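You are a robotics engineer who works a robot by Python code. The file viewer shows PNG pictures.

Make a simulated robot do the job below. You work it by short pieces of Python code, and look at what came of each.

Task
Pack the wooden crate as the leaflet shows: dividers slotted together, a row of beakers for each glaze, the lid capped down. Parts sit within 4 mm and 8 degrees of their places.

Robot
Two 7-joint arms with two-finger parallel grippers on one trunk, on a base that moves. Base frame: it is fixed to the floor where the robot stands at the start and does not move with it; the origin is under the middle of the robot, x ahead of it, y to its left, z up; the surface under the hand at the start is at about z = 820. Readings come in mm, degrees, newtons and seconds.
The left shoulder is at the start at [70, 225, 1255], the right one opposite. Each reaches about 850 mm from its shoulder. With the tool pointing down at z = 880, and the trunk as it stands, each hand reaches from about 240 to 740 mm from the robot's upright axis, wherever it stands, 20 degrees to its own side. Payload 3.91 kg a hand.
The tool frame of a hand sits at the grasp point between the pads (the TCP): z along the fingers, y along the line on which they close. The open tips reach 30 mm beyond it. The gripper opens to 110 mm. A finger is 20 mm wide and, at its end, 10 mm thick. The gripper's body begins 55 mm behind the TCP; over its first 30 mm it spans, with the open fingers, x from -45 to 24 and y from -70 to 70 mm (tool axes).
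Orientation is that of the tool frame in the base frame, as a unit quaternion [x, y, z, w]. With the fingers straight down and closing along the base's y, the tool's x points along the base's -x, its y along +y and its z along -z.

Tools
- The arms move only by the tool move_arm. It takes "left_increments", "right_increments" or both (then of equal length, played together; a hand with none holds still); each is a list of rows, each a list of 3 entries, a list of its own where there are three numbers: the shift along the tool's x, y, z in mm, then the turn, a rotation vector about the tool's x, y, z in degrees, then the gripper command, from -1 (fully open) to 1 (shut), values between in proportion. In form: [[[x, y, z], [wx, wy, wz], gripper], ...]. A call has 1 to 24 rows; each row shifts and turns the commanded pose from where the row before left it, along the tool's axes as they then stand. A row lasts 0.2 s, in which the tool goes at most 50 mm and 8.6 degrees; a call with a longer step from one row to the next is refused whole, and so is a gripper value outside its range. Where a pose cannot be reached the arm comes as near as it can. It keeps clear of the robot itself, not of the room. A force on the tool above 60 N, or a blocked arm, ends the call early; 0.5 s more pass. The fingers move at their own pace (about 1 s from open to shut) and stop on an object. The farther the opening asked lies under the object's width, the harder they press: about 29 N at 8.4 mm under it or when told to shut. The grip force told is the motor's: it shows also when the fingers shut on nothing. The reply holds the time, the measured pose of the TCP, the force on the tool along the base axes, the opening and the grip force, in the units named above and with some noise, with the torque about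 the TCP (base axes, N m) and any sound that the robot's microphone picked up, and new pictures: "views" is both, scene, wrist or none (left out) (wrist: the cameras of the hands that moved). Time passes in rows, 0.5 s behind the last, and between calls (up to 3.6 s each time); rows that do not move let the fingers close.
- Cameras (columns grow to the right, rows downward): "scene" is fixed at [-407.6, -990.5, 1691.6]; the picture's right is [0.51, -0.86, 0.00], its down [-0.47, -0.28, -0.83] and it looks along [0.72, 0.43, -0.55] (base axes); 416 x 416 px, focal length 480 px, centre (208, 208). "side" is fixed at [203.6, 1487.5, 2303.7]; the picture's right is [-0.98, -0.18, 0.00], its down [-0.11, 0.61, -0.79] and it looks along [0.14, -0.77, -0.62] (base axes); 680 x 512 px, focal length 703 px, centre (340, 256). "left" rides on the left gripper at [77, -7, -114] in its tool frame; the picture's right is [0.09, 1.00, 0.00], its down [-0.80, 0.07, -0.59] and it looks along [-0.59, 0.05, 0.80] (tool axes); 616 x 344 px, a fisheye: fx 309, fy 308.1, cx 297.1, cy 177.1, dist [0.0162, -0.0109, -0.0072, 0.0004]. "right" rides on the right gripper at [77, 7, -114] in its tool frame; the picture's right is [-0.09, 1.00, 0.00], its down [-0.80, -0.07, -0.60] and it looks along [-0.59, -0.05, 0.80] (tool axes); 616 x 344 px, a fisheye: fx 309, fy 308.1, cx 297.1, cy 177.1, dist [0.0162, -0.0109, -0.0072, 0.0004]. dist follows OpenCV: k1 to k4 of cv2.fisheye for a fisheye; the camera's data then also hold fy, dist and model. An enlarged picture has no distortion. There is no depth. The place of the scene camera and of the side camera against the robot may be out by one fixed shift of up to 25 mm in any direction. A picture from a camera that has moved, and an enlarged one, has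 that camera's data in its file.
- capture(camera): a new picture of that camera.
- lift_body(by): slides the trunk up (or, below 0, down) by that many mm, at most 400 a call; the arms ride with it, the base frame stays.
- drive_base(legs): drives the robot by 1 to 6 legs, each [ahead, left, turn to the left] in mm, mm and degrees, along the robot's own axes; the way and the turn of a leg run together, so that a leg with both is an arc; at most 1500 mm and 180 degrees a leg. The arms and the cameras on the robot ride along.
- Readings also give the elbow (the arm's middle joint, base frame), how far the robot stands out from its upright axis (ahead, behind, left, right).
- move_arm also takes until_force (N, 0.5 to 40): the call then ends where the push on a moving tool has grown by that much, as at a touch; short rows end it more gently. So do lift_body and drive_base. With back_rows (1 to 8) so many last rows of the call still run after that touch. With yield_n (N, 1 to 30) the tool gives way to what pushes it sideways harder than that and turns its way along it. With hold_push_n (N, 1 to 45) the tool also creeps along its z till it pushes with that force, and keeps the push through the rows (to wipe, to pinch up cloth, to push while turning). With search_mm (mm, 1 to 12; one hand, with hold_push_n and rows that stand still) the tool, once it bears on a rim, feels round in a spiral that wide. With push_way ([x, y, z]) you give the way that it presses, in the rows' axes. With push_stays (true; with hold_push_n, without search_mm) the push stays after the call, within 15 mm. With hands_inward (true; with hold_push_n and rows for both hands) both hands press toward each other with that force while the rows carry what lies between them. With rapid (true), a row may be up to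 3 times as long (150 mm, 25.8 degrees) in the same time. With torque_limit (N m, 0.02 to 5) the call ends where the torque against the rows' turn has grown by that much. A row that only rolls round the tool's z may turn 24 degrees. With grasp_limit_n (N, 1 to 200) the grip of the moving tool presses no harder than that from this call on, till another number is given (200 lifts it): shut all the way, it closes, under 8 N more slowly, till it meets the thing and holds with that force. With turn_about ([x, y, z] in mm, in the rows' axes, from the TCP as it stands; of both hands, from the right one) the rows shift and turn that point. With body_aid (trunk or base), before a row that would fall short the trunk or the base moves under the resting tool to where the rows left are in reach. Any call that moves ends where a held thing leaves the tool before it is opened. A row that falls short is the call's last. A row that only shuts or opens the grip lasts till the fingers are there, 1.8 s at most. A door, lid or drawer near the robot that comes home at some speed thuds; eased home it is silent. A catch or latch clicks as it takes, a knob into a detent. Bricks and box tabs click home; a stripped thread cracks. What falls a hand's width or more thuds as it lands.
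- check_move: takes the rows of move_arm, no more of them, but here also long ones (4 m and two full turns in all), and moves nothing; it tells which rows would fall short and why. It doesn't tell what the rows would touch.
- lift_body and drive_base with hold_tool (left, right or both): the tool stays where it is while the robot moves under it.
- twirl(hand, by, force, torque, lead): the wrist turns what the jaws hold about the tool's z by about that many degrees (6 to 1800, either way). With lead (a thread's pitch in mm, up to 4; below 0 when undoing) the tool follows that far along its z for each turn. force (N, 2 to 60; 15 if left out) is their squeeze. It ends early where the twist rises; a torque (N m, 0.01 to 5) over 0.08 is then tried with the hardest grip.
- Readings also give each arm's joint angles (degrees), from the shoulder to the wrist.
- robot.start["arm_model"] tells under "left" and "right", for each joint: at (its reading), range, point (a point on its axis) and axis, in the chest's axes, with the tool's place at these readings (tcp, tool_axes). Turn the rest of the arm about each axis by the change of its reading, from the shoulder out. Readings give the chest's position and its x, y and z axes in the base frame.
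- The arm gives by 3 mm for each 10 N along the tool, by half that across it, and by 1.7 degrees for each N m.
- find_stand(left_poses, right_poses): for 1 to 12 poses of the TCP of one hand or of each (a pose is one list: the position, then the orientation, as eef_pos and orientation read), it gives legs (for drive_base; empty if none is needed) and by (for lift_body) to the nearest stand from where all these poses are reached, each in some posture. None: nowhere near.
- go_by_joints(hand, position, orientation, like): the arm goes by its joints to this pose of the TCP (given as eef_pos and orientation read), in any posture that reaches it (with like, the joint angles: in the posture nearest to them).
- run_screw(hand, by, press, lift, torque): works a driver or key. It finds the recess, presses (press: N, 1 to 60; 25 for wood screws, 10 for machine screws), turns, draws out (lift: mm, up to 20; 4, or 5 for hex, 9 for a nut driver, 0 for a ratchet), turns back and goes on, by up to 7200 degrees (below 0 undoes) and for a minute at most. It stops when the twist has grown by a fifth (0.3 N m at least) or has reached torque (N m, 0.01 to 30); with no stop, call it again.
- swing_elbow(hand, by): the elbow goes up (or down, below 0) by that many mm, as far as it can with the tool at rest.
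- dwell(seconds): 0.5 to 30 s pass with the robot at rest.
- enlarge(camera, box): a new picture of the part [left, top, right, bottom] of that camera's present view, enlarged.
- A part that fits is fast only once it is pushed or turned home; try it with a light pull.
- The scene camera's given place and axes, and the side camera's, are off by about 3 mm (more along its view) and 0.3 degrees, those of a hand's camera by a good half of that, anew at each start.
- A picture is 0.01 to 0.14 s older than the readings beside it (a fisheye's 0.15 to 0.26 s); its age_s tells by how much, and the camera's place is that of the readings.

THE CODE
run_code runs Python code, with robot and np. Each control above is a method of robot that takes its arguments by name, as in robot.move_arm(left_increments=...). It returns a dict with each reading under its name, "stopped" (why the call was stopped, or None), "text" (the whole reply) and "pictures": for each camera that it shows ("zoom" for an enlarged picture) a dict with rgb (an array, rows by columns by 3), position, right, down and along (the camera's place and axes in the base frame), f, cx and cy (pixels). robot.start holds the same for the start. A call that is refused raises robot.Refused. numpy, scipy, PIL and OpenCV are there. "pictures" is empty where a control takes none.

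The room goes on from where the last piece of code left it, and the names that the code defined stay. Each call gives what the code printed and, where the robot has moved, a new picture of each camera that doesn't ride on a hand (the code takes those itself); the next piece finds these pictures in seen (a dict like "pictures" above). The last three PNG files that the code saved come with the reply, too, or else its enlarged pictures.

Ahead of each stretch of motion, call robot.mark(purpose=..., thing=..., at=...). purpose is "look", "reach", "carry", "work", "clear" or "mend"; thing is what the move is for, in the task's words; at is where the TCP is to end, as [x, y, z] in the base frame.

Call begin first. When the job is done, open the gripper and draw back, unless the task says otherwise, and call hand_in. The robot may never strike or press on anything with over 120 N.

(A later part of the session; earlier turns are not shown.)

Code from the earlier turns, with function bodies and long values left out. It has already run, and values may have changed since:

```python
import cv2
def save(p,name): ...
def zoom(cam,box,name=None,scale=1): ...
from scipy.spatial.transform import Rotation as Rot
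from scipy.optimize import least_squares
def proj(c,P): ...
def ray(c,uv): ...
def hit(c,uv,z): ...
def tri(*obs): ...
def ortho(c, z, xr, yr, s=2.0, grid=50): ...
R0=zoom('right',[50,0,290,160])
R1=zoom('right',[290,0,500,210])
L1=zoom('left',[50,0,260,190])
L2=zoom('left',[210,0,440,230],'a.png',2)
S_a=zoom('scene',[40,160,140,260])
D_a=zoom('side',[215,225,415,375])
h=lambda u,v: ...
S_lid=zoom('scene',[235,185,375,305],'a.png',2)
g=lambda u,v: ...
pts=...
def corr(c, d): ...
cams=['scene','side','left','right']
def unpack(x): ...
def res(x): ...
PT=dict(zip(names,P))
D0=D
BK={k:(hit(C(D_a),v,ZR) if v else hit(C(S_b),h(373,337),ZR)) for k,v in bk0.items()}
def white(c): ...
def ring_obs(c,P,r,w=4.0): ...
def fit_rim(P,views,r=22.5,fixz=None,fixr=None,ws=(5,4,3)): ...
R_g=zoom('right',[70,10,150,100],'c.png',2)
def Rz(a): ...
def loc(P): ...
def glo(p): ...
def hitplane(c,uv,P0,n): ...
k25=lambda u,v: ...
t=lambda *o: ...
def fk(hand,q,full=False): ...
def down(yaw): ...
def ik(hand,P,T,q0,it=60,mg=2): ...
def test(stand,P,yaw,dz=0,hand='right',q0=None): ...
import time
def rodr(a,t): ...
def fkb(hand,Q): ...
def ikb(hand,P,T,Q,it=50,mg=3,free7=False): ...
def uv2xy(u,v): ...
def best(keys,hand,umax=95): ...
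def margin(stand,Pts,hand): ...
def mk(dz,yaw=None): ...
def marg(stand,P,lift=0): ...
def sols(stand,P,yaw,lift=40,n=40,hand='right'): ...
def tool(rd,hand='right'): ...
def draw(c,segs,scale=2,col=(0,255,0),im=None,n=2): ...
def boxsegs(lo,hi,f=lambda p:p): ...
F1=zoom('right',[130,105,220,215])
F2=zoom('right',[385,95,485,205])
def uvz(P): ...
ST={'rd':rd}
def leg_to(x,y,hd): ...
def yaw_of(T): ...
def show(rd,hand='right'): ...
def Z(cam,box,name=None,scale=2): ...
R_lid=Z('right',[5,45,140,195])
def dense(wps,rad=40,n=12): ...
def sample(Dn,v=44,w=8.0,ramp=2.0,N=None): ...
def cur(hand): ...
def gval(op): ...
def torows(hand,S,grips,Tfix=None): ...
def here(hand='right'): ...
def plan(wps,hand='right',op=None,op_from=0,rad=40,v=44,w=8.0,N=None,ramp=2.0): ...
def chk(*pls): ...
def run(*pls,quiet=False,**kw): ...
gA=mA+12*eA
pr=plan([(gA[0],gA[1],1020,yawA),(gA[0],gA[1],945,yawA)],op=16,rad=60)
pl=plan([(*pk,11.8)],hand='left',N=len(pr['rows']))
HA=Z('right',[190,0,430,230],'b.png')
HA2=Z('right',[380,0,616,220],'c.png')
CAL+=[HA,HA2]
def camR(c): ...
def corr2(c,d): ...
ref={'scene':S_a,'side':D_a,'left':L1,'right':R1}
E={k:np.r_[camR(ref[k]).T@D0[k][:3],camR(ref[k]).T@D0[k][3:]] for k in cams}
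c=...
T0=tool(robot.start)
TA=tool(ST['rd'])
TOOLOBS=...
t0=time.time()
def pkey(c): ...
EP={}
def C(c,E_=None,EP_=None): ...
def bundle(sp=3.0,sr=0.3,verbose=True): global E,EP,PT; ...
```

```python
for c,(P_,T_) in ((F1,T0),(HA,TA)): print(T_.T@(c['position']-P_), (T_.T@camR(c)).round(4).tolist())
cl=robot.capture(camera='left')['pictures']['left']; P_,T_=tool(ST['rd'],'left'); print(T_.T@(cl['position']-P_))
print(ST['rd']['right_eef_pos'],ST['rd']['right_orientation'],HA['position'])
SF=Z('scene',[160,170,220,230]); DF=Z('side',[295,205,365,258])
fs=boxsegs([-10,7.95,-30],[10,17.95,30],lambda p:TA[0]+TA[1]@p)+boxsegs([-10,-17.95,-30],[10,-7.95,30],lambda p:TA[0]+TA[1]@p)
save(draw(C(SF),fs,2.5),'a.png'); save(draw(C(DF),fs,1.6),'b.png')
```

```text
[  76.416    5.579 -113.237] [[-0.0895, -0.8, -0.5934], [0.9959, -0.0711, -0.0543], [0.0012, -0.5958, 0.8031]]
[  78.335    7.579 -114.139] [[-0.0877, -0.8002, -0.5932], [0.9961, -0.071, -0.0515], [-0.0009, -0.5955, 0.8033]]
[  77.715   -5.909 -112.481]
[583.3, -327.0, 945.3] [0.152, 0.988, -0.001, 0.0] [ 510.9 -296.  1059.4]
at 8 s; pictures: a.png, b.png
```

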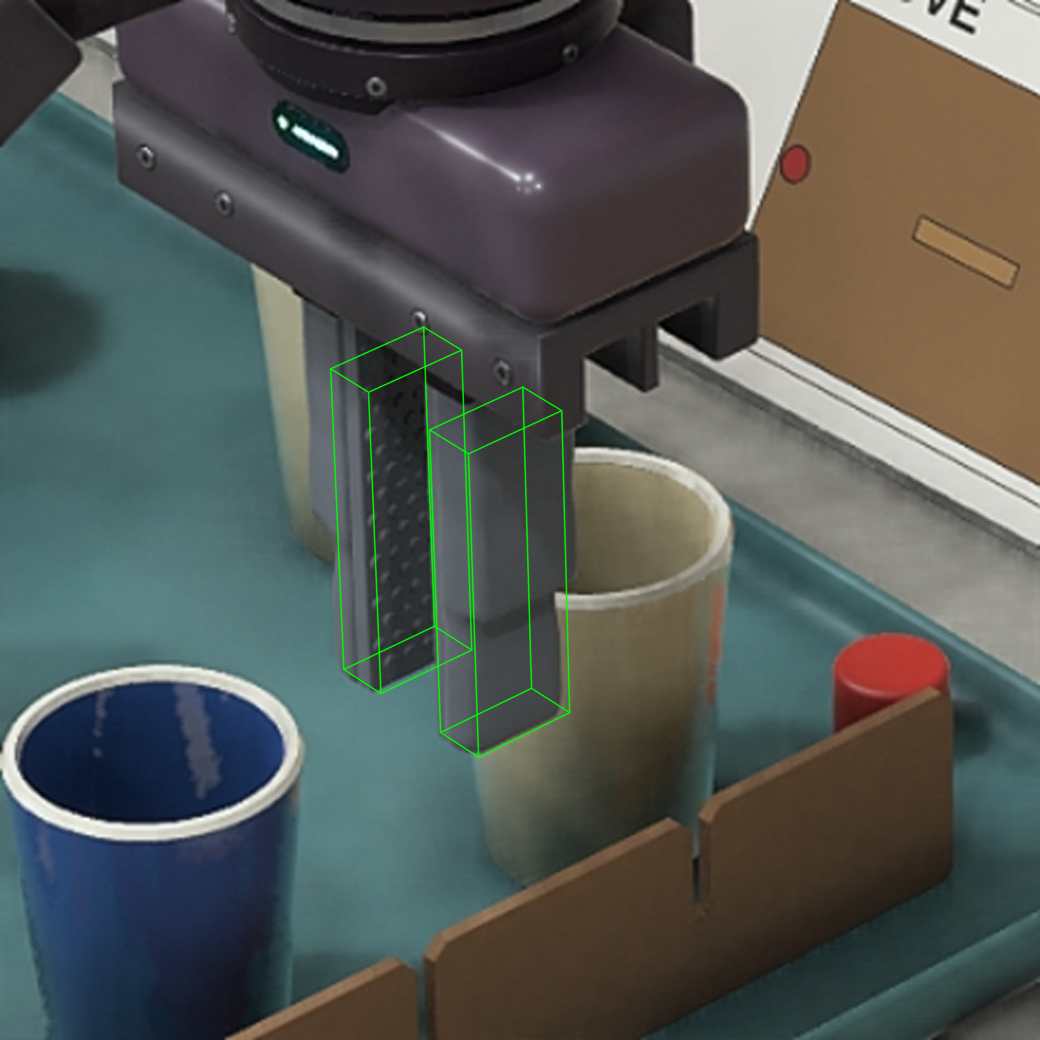

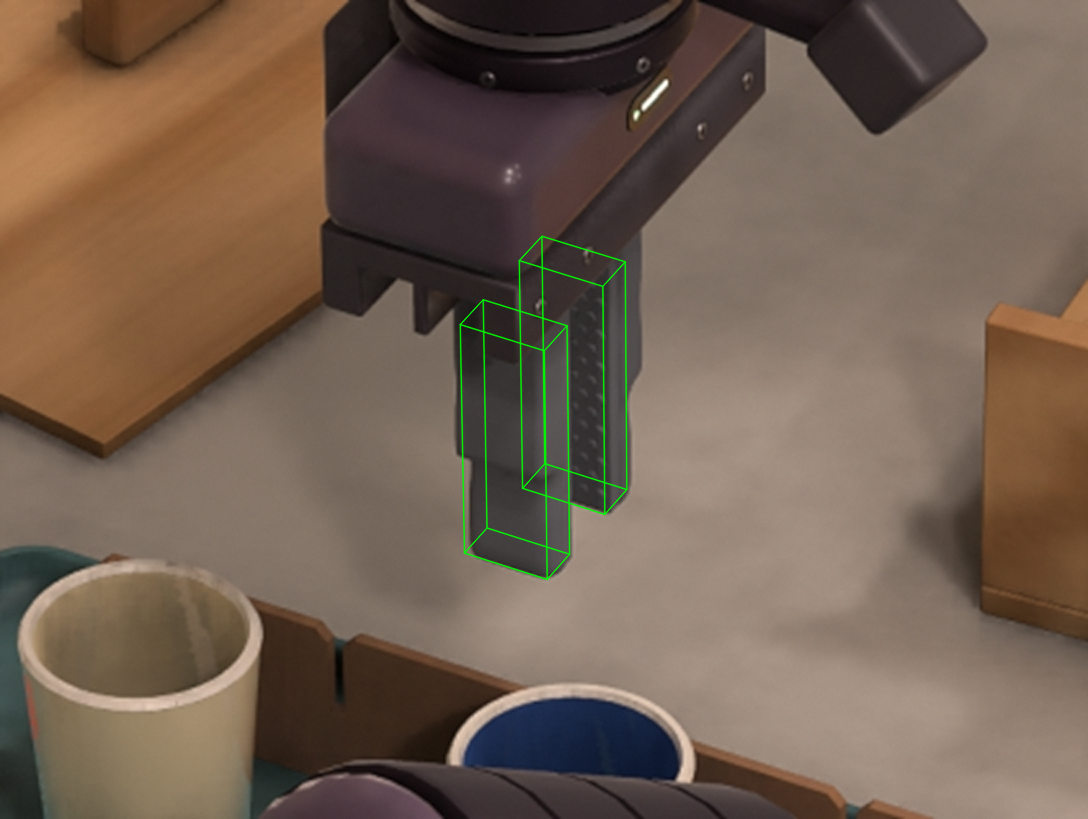

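```python
MR=(T0[1].T@camR(F1)+TA[1].T@camR(HA))/2; MR=Rot.from_matrix(MR).as_matrix()
TL0=tool(robot.start,'left'); ML=Rot.from_matrix(TL0[1].T@camR(L1)).as_matrix()
MOUNT={'right':(np.array([77,7,-114.]),MR),'left':(np.array([77,-7,-114.]),ML)}
def retool(c,PTt):
    p,M=MOUNT[c['cam']]; c['tool']=PTt; c.setdefault('given',c['position']); c['position']=PTt[0]+PTt[1]@p; c['right'],c['down'],c['along']=(PTt[1]@M).T; return c
def tiltT(yaw,tx,ty): 
    return Rot.from_rotvec(np.radians([ty,-tx,0])).as_matrix()@down(yaw)
T1=(np.array([532.8,-166.7,1185.2]),tiltT(11.82,-0.13,0.1)); print(np.degrees(T1[1][:2,2]))
for c in [R0,R1,R_g,F1,F2]: retool(c,T0)
for c in [L1,L2]: retool(c,TL0)
for c in [CAL[9],CAL[10],R_lid]: retool(c,T1)
for c in [HA,HA2]: retool(c,TA)
def Z(cam,box,name=None,scale=2):
    z=zoom(cam,box,name,scale); z['cam']=cam
    if cam in MOUNT: retool(z,tool(ST['rd'],cam))
    return z
EP={}
q=lambda u,v:((u+.5)/1.6-.5,(v+.5)/1.6-.5)
bundle(0.5,0.08,verbose=False); bundle(0.5,0.08)
for k in BK: print(k,BK[k])
save(draw(C(SF),fs,2.5),'a.png'); save(draw(C(DF),fs,1.6),'b.png')
```

```text
[-0.13  0.1 ]
cost 98.05090782621936 shift [16.908  8.037  5.734] rim z 893.6646490877764 r 24.578612294761477 finger [-0.1    0.761  0.174] rings 87
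scene [  0.745 -15.783  11.561  -0.094   0.028   0.201] [1.521 0.994 1.888 0.032 0.062 0.039]
side [-19.203  -1.208  -6.273  -0.047   0.07    0.126] [2.221 1.753 2.816 0.042 0.056 0.049]
left [-0.821  0.333 -1.778  0.018 -0.079 -0.009] [0.739 0.816 0.861 0.105 0.092 0.086]
right [ 0.478  0.428  0.43  -0.235 -0.055 -0.046] [0.214 0.361 0.674 0.075 0.061 0.061]
left_434_-18_1196 [-0.079 -0.099  0.181 -0.02   0.004 -0.011] [0.48  0.479 0.481 0.072 0.074 0.072]
right_290_-350_1261 [ 0.537 -0.209 -0.43  -0.043 -0.072 -0.075] [0.411 0.409 0.373 0.057 0.061 0.052]
right_456_-176_1299 [-0.705  0.108  0.688  0.043  0.047  0.058] [0.398 0.386 0.381 0.054 0.061 0.051]
right_512_-297_1059 [ 0.229  0.191 -0.446 -0.028 -0.016  0.031] [0.388 0.379 0.399 0.065 0.063 0.057]
tool obs [[3.8, -0.8], [-4.4, 0.6], [4.8, -0.2], [-5.4, 0.6], [7.5, 0.6], [-7.1, 2.4]]
cam in tool [  76.36     7.423 -113.91 ]
b1 [777.127  -2.414 893.665]
b2 [725.885 -83.118 893.665]
b3 [451.059 -13.428 893.665]
b4 [ 568.05  -273.326  893.665]
c1 [ 738.946 -208.921  893.665]
c2 [ 666.68  -300.448  893.665]
c3 [ 499.104 -229.209  893.665]
c4 [613.838  58.442 893.665]
w1 [ 617.759 -129.939  893.665]
w2 [ 534.241 -106.364  893.665]
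w3 [ 409.916 -166.536  893.665]
w4 [ 405.259 -258.579  893.665]
at 8 s; pictures: a.png, b.png
```

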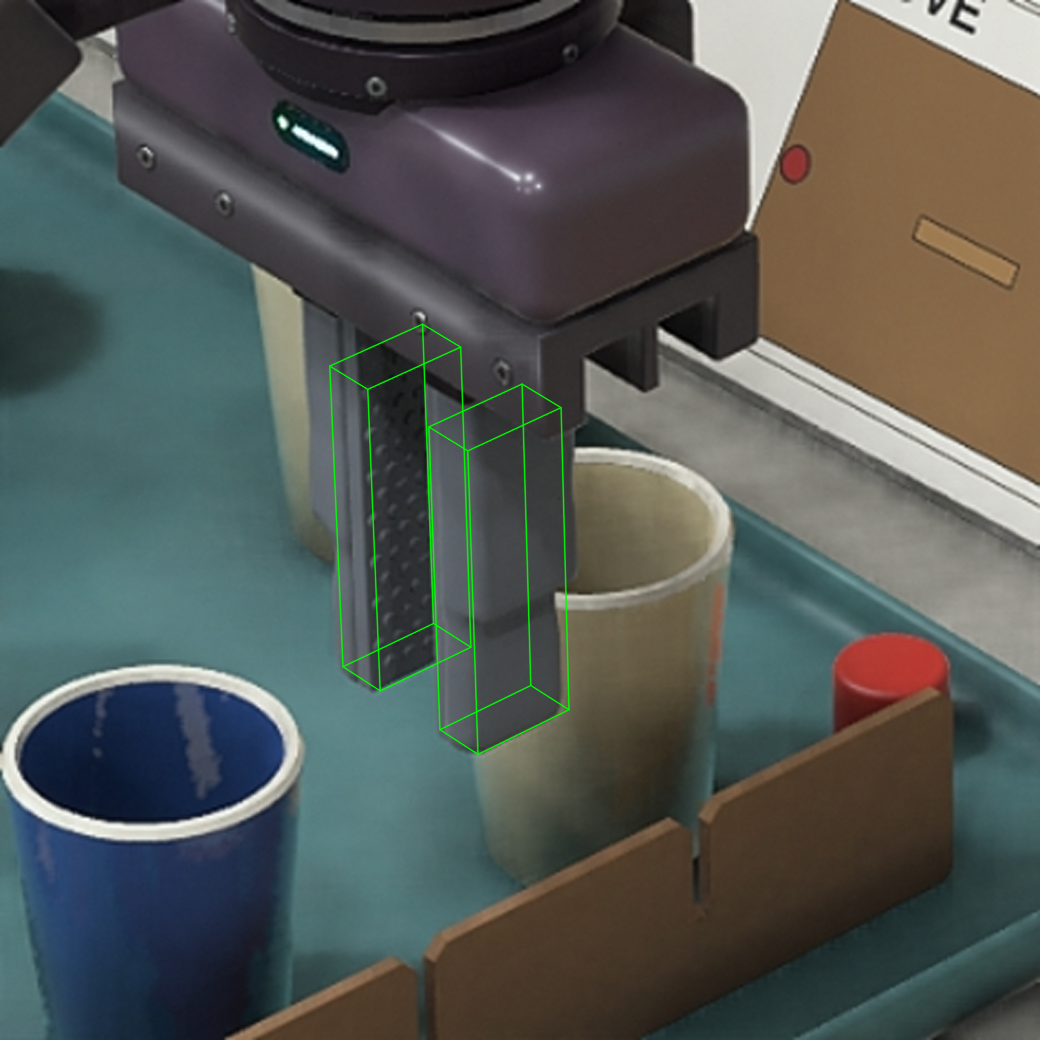

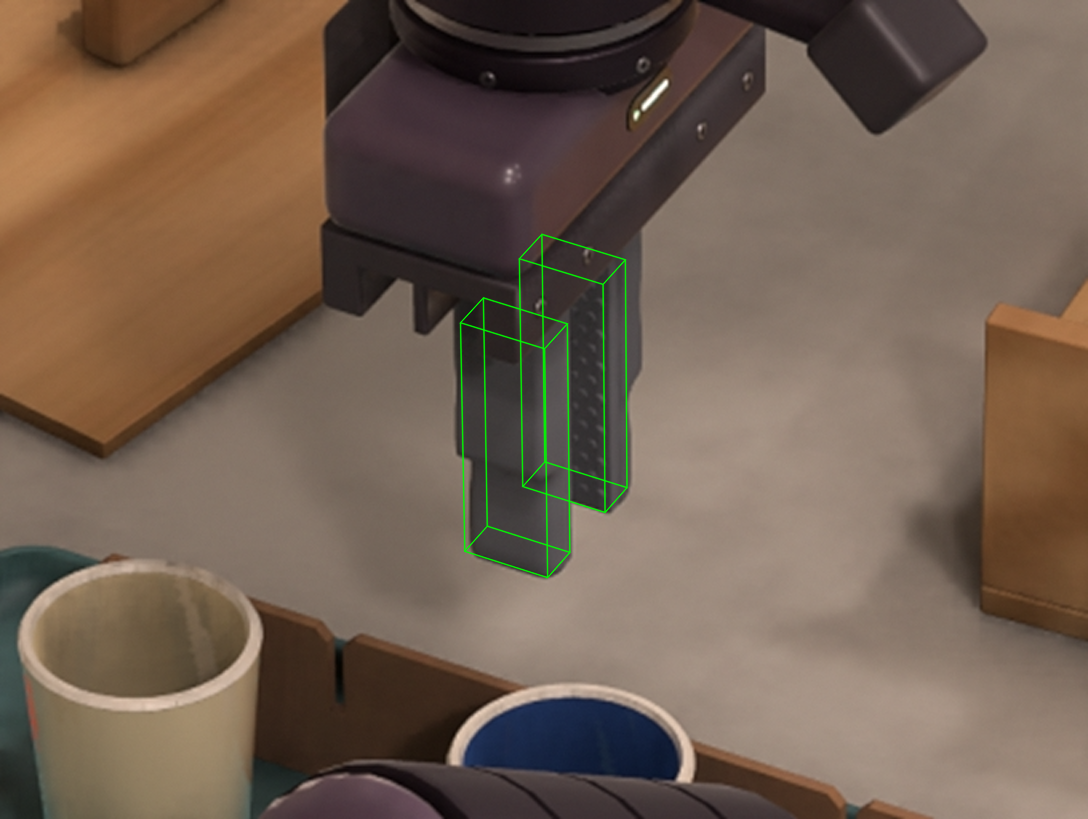

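```python
for k in('pinL','pinR','NR','FR','FL','NL','cntNR','lidNL','s1n','s1f','Bnear'): print(k,PT[k])
ZD=865.3
pa=np.array([hit(C(HA),h(*u),ZD) for u in[(486,52),(527,498),(532,550),(560,862),(565,895),(580,1080)]]+[hit(C(HA2),h(*u),ZD) for u in [(68,428),(95,718),(98,746)]])
print(pa); print((pa-TA[0])@TA[1])
print(tri((C(SF),k25(932,690)),(C(DF),q(111,556))))
print(tri((C(SF),k25(673,820)),(C(DF),q(362,637))), tri((C(SF),k25(716,797)),(C(DF),q(320,620))))
print('bottom',hit(C(CAL[12]),(153,365),823),hit(C(CAL[12]),(151,318),ZD))
```

```text
pinL [ 409.635 -401.29   919.572]
pinR [ 342.15  -676.753  918.933]
NR [ 247.244 -642.584  901.416]
FR [ 442.583 -690.793  900.922]
FL [ 505.771 -434.809  900.174]
NL [ 309.846 -387.04   901.326]
cntNR [ 185.156 -665.049  818.065]
lidNL [ 712.579 -456.557  823.564]
s1n [494.241 -36.157 866.006]
s1f [667.105 -90.76  865.768]
Bnear [ 399.367 -111.847  866.255]
[[ 518.39  -306.817  865.3  ]
 [ 569.477 -323.048  865.3  ]
 [ 576.807 -325.343  865.3  ]
 [ 629.226 -342.115  865.3  ]
 [ 635.95  -343.891  865.3  ]
 [ 677.655 -357.521  865.3  ]
 [ 456.783 -287.174  865.3  ]
 [ 508.576 -303.505  865.3  ]
 [ 515.124 -305.445  865.3  ]]
[[ 67.999  -0.103  79.98 ]
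 [ 14.396  -0.228  79.996]
 [  6.715  -0.213  79.999]
 [-48.321  -0.454  80.016]
 [-55.268  -0.126  80.017]
 [-99.141  -0.59   80.031]
 [132.662   0.115  79.96 ]
 [ 78.355   0.106  79.976]
 [ 71.527   0.225  79.978]]
(array([ 687.473, -360.55 ,  866.372]), array([0.18, 0.18]))
(array([ 627.724, -342.07 ,  866.492]), array([0.42, 0.42])) (array([ 637.478, -345.274,  867.079]), array([0.05, 0.05]))
bottom [ 458.681 -285.778  823.   ] [ 458.252 -287.923  865.3  ]
at 8 s; pictures: none, as the robot has not moved
```

```python
CR=np.array([376.15,-538.9,0]); CA=-13.79
def addgrip(p,op,n=1):
    p['g']=gval(op); p['rows']=p['rows']+[[[0,0,0],[0,0,0],p['g']]]*n; return p
g_=TA[0]+TA[1]@[0,-0.2,0]
robot.mark(purpose='reach',thing='long divider',at=[float(g_[0]),float(g_[1]),876])
rd=run(addgrip(plan([(g_[0],g_[1],876,-17.63)],v=25),0))
GA=Z('right',[230,0,370,200],'a.png')
tgt=glo([31.5,10.9,960]); 
p=plan([(g_[0],g_[1],985,-17.63),(*(g_[:2]*.7+tgt[:2]*.3),1005,10),(*tgt[:2],1000,CA+90),(*tgt,CA+90)],rad=30)
chk(p); print(p['S'].round(1))
```

```text
t 9.6 pos [ 584.6 -324.5  877.9] yaw -17.49 tilt [-0.02 -0.11] F [0.4, 0.1, -0.1] open 1.6 grip 29.6 q [-54.5, 112.0, 8.2, 89.8, -41.7, 12.6, 137.4] chest z 1294.4 stop None
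   > right joints allow a turn about the tool's z of: [40.0, -340.0]
    err [1.36 2.69 1.9 ] yaw err 0.14
17 rows; every row is in reach
[[ 584.5 -324.8  888.3  -17.5]
 [ 584.1 -325.5  919.7  -17.5]
 [ 583.3 -326.9  961.4  -17.5]
 [ 571.  -341.9  988.6  -11.1]
 [ 556.6 -359.1  995.2   -3.5]
 [ 542.3 -376.3 1000.4    4.1]
 [ 528.1 -393.3 1003.4   11.6]
 [ 514.1 -410.2 1004.3   19.2]
 [ 500.1 -426.9 1003.7   26.8]
 [ 486.1 -443.7 1003.2   34.4]
 [ 472.2 -460.4 1002.6   42. ]
 [ 458.2 -477.2 1002.    49.6]
 [ 444.2 -494.  1001.4   57.2]
 [ 430.3 -510.7 1000.9   64.8]
 [ 416.3 -527.5  995.4   72.4]
 [ 409.4 -535.8  970.4   76.2]
 [ 409.3 -535.8  960.    76.2]]
at 10 s; pictures: scene, side, a.png
```

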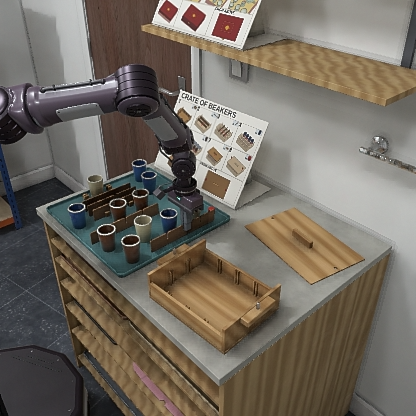

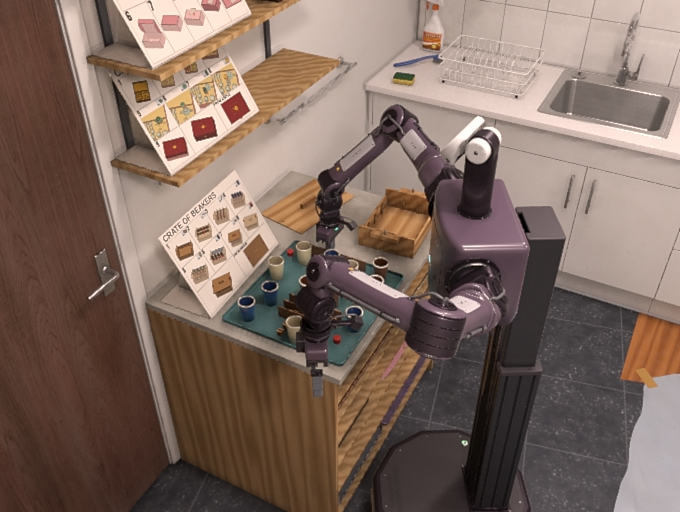

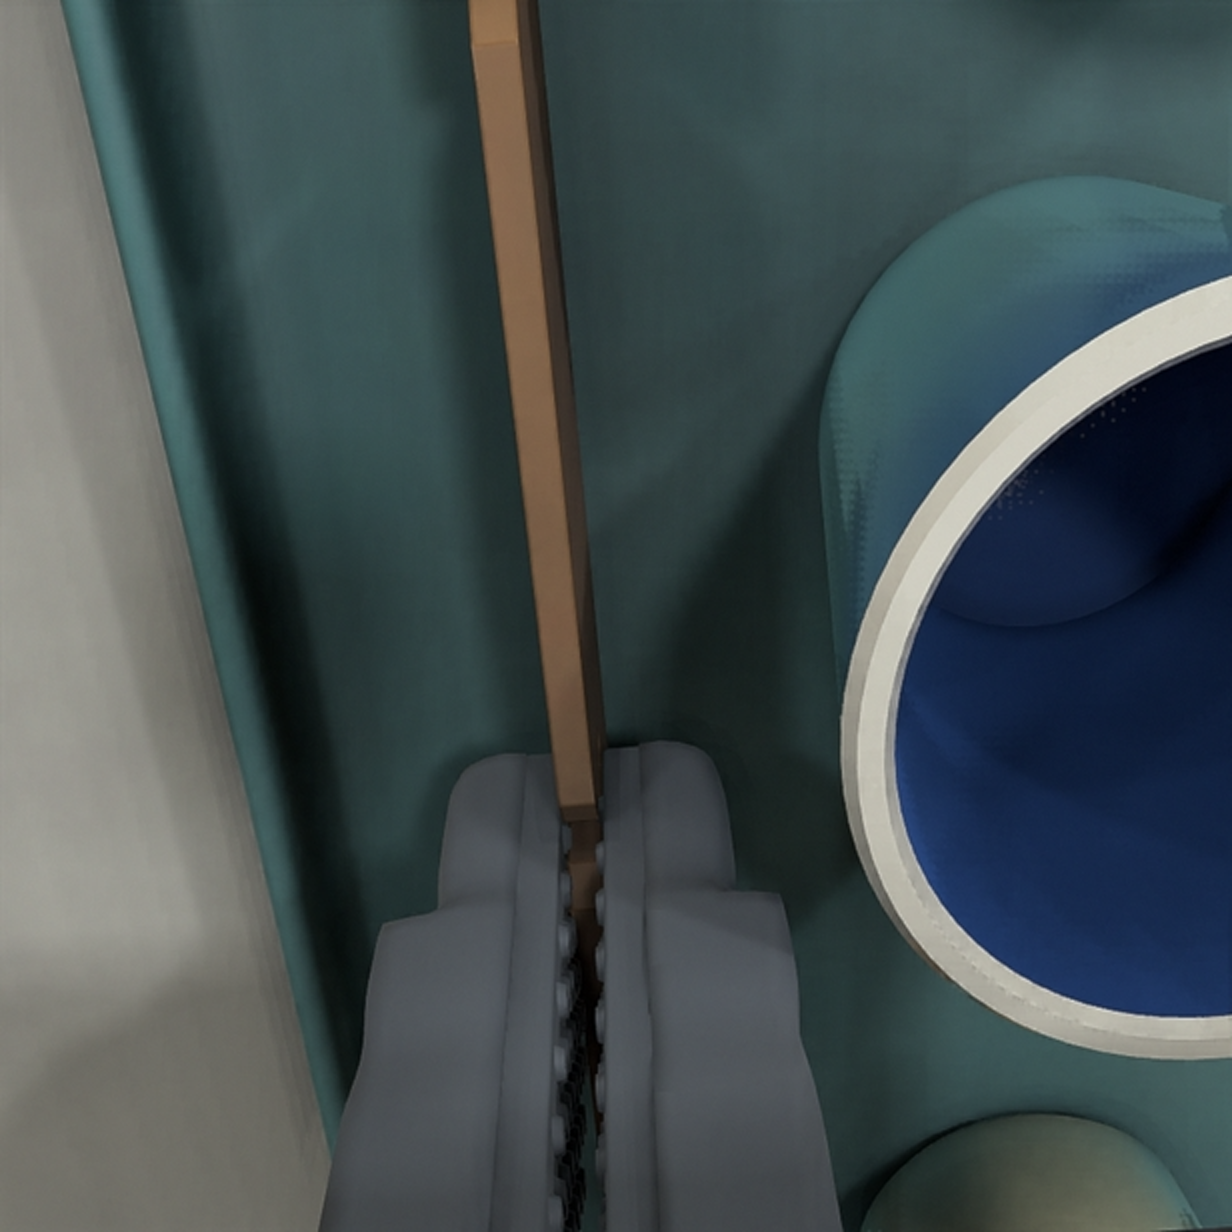

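```python
TG=tool(ST['rd']); print('given cam in tool',TG[1].T@(GA['given']-TG[0]), 'base',GA['given']-GA['position'])
GB=Z('right',[300,0,500,190],'c.png',1.5)
print(fit_rim(BK['b4'],[C(GB)],fixz=BK['b4'][2],ws=(4,3,3)),BK['b4'])
print(fit_rim(BK['b4'],[C(GB)],fixr=24.58,ws=(4,3,3)),BK['b4'])
SF2=Z('scene',[160,185,220,245]); DF2=Z('side',[295,215,365,268])
def fsegs(PTt,op): return boxsegs([-10,op/2,-30],[10,op/2+10,30],lambda p:PTt[0]+PTt[1]@p)+boxsegs([-10,-op/2-10,-30],[10,-op/2,30],lambda p:PTt[0]+PTt[1]@p)
save(draw(C(SF2),fsegs(TG,1.6),2.5),'a.png'); save(draw(C(DF2),fsegs(TG,1.6),1.6),'b.png')
print(ST['rd']['text'])
```

```text
given cam in tool [  78.332    5.905 -112.936] base [-1.599 -0.646 -1.063]
(array([ 569.543, -272.534,  893.665,   24.532]), [('right', 48)], np.float64(0.11909617515583193)) [ 568.05  -273.326  893.665]
(array([ 569.649, -272.492,  893.477,   24.58 ]), [('right', 48)], np.float64(0.12223678293776885)) [ 568.05  -273.326  893.665]
time_s: 9.6
left_eef_pos: [463.2, 441.1, 1141.8]
left_orientation: [-0.102, 0.995, 0.001, 0.001]
left_force: [0.6, -0.2, 0.5]
left_ft_torque: [0.03, -0.01, 0.0]
left_opening: 110.0
left_grip_force: 0.1
left_joint angles: [141.0, 51.0, -130.5, 117.6, -78.1, 27.1, 148.3]
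left_elbow: [211.1, 590.3, 1442.1]
right_eef_pos: [584.6, -324.5, 877.9]
right_orientation: [0.152, 0.988, -0.001, 0.0]
right_force: [0.4, 0.1, -0.1]
right_ft_torque: [-0.02, 0.02, -0.02]
right_opening: 1.6
right_grip_force: 29.6
right_joint angles: [-54.5, 112.0, 8.2, 89.8, -41.7, 12.6, 137.4]
right_elbow: [374.2, -348.0, 1348.4]
right joints allow a turn about the tool's z of: [40.0, -340.0]
trunk travel left (down, up): [-790.0, 150.0]
robot x, y, heading: [97.9, 107.3, 12.1]
stands out: [475.0, 265.0, 526.0, 584.0]
chest position: [103.3, 107.1, 1294.4]
chest axes: [[0.9787, 0.2053, -0.0034], [-0.2053, 0.9787, 0.001], [0.0035, -0.0003, 1.0]]
at 10 s; pictures: c.png, a.png, b.png
```

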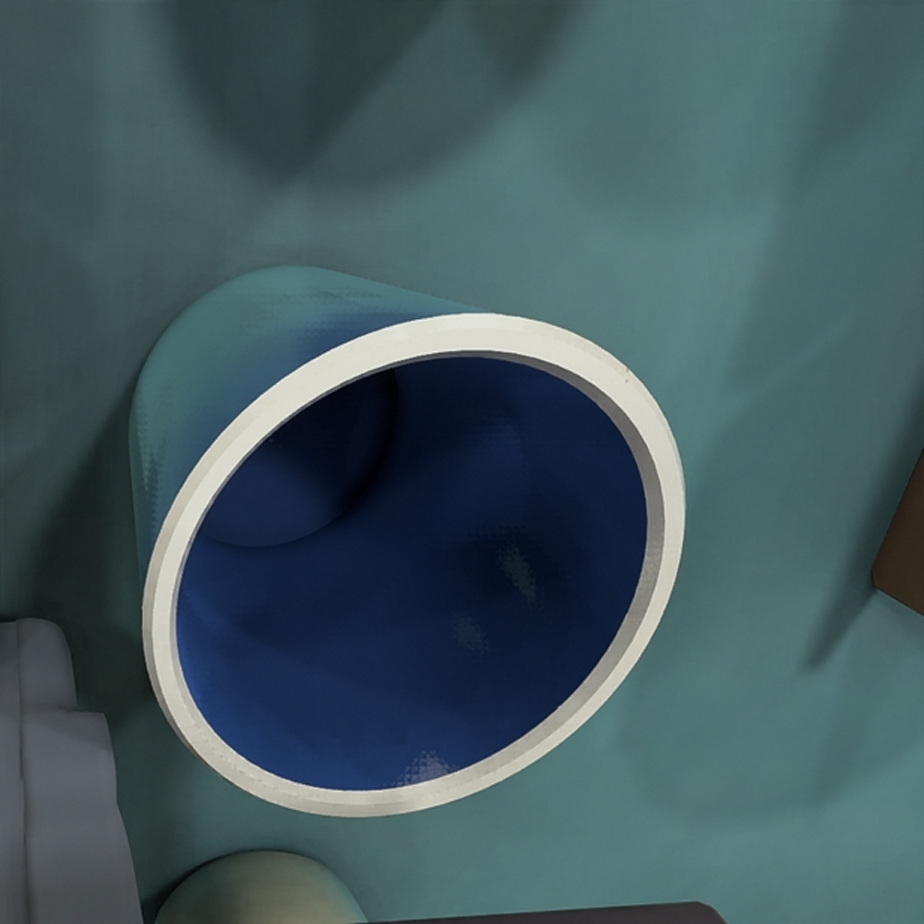

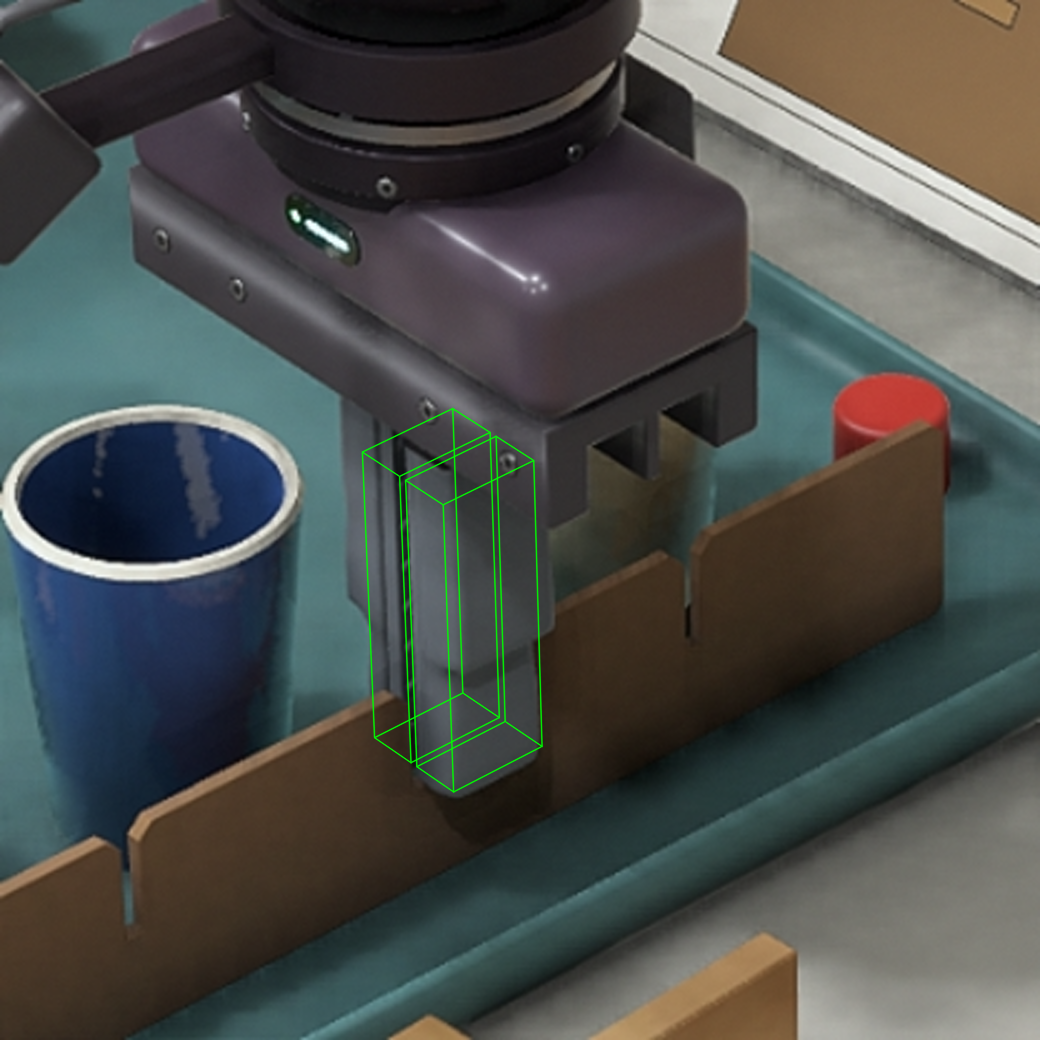

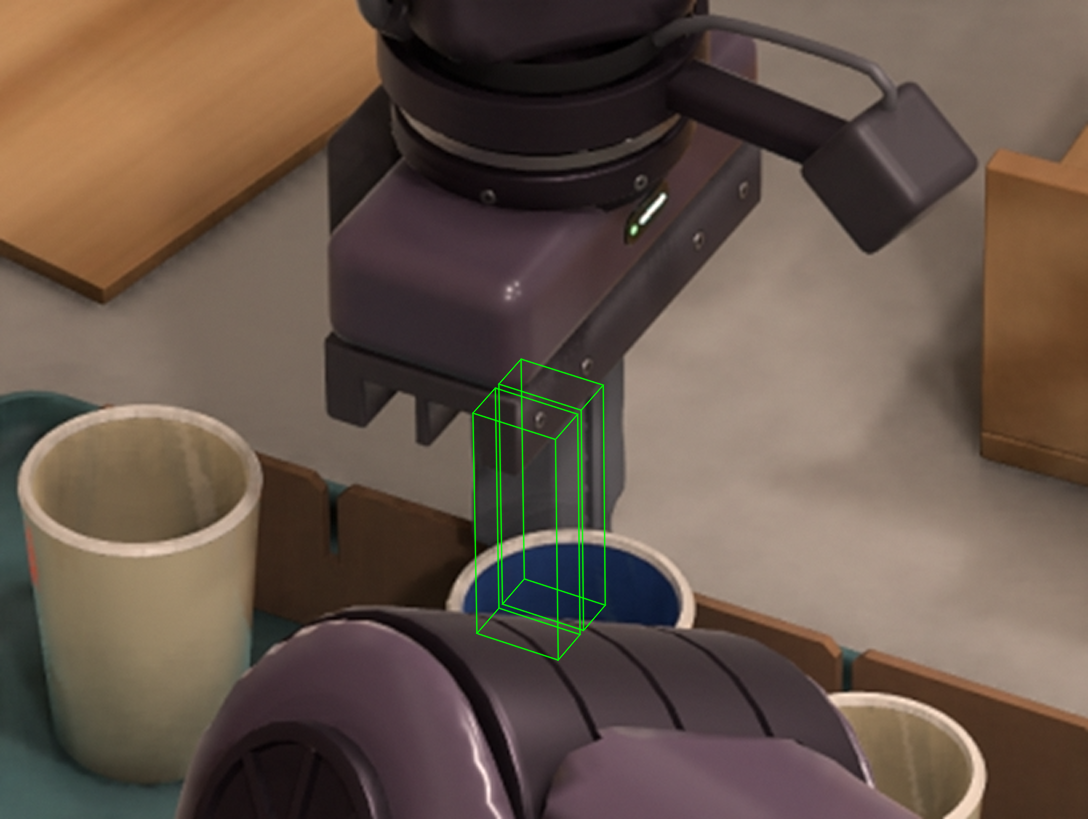

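```python
def retool(c,PTt,wg=0.5):
    p,M=MOUNT[c['cam']]; c['tool']=PTt; c.setdefault('given',c['position']); c['position']=(1-wg)*(PTt[0]+PTt[1]@p)+wg*np.asarray(c['given']); c['right'],c['down'],c['along']=(PTt[1]@M).T; return c
def intool(c):
    """the camera in the tool's frame"""
    p,M=MOUNT[c['cam']]; o=dict(c); o['position']=p; o['right'],o['down'],o['along']=M.T; return corr2(o,E[c['cam']])
ztop=878-866.3
for u in[(495,45),(576,803),(584,864),(585,908)]: print(hit(intool(GA),h(*u),ztop))
g_=here()
tgt=glo([31.5,11.5,961])
p=plan([(g_[0],g_[1],990,g_[3]),(*(g_[:2]*.7+tgt[:2]*.3),1005,10),(*tgt[:2],1000,CA+90),(*tgt,CA+90)],rad=28)
robot.mark(purpose='carry',thing='long divider',at=[float(tgt[0]),float(tgt[1]),880])
rd=run(p)
V1=Z('right',[120,0,480,230],'a.png'); V2=Z('scene',[155,225,275,345],'b.png',2.5); V3=Z('side',[350,180,450,255],'c.png',1.6)
```

```text
[67.075 -0.113 11.7  ]
[13.878 -0.085 11.7  ]
[ 8.174  0.042 11.7  ]
[ 3.919 -0.27  11.7  ]
t 14.1 pos [ 406.  -537.5  961.9] yaw 75.94 tilt [0.09 0.07] F [-0.1, -1.0, 0.8] open 1.6 grip 28.7 q [-3.1, 121.8, -71.3, 89.0, -15.0, 32.7, 27.6] chest z 1294.4 stop None
   > right joints allow a turn about the tool's z of: [170.0, -240.0]
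    err [-3.48 -2.26  0.9 ] yaw err -0.27
at 14 s; pictures: scene, side, a.png, b.png, c.png
```

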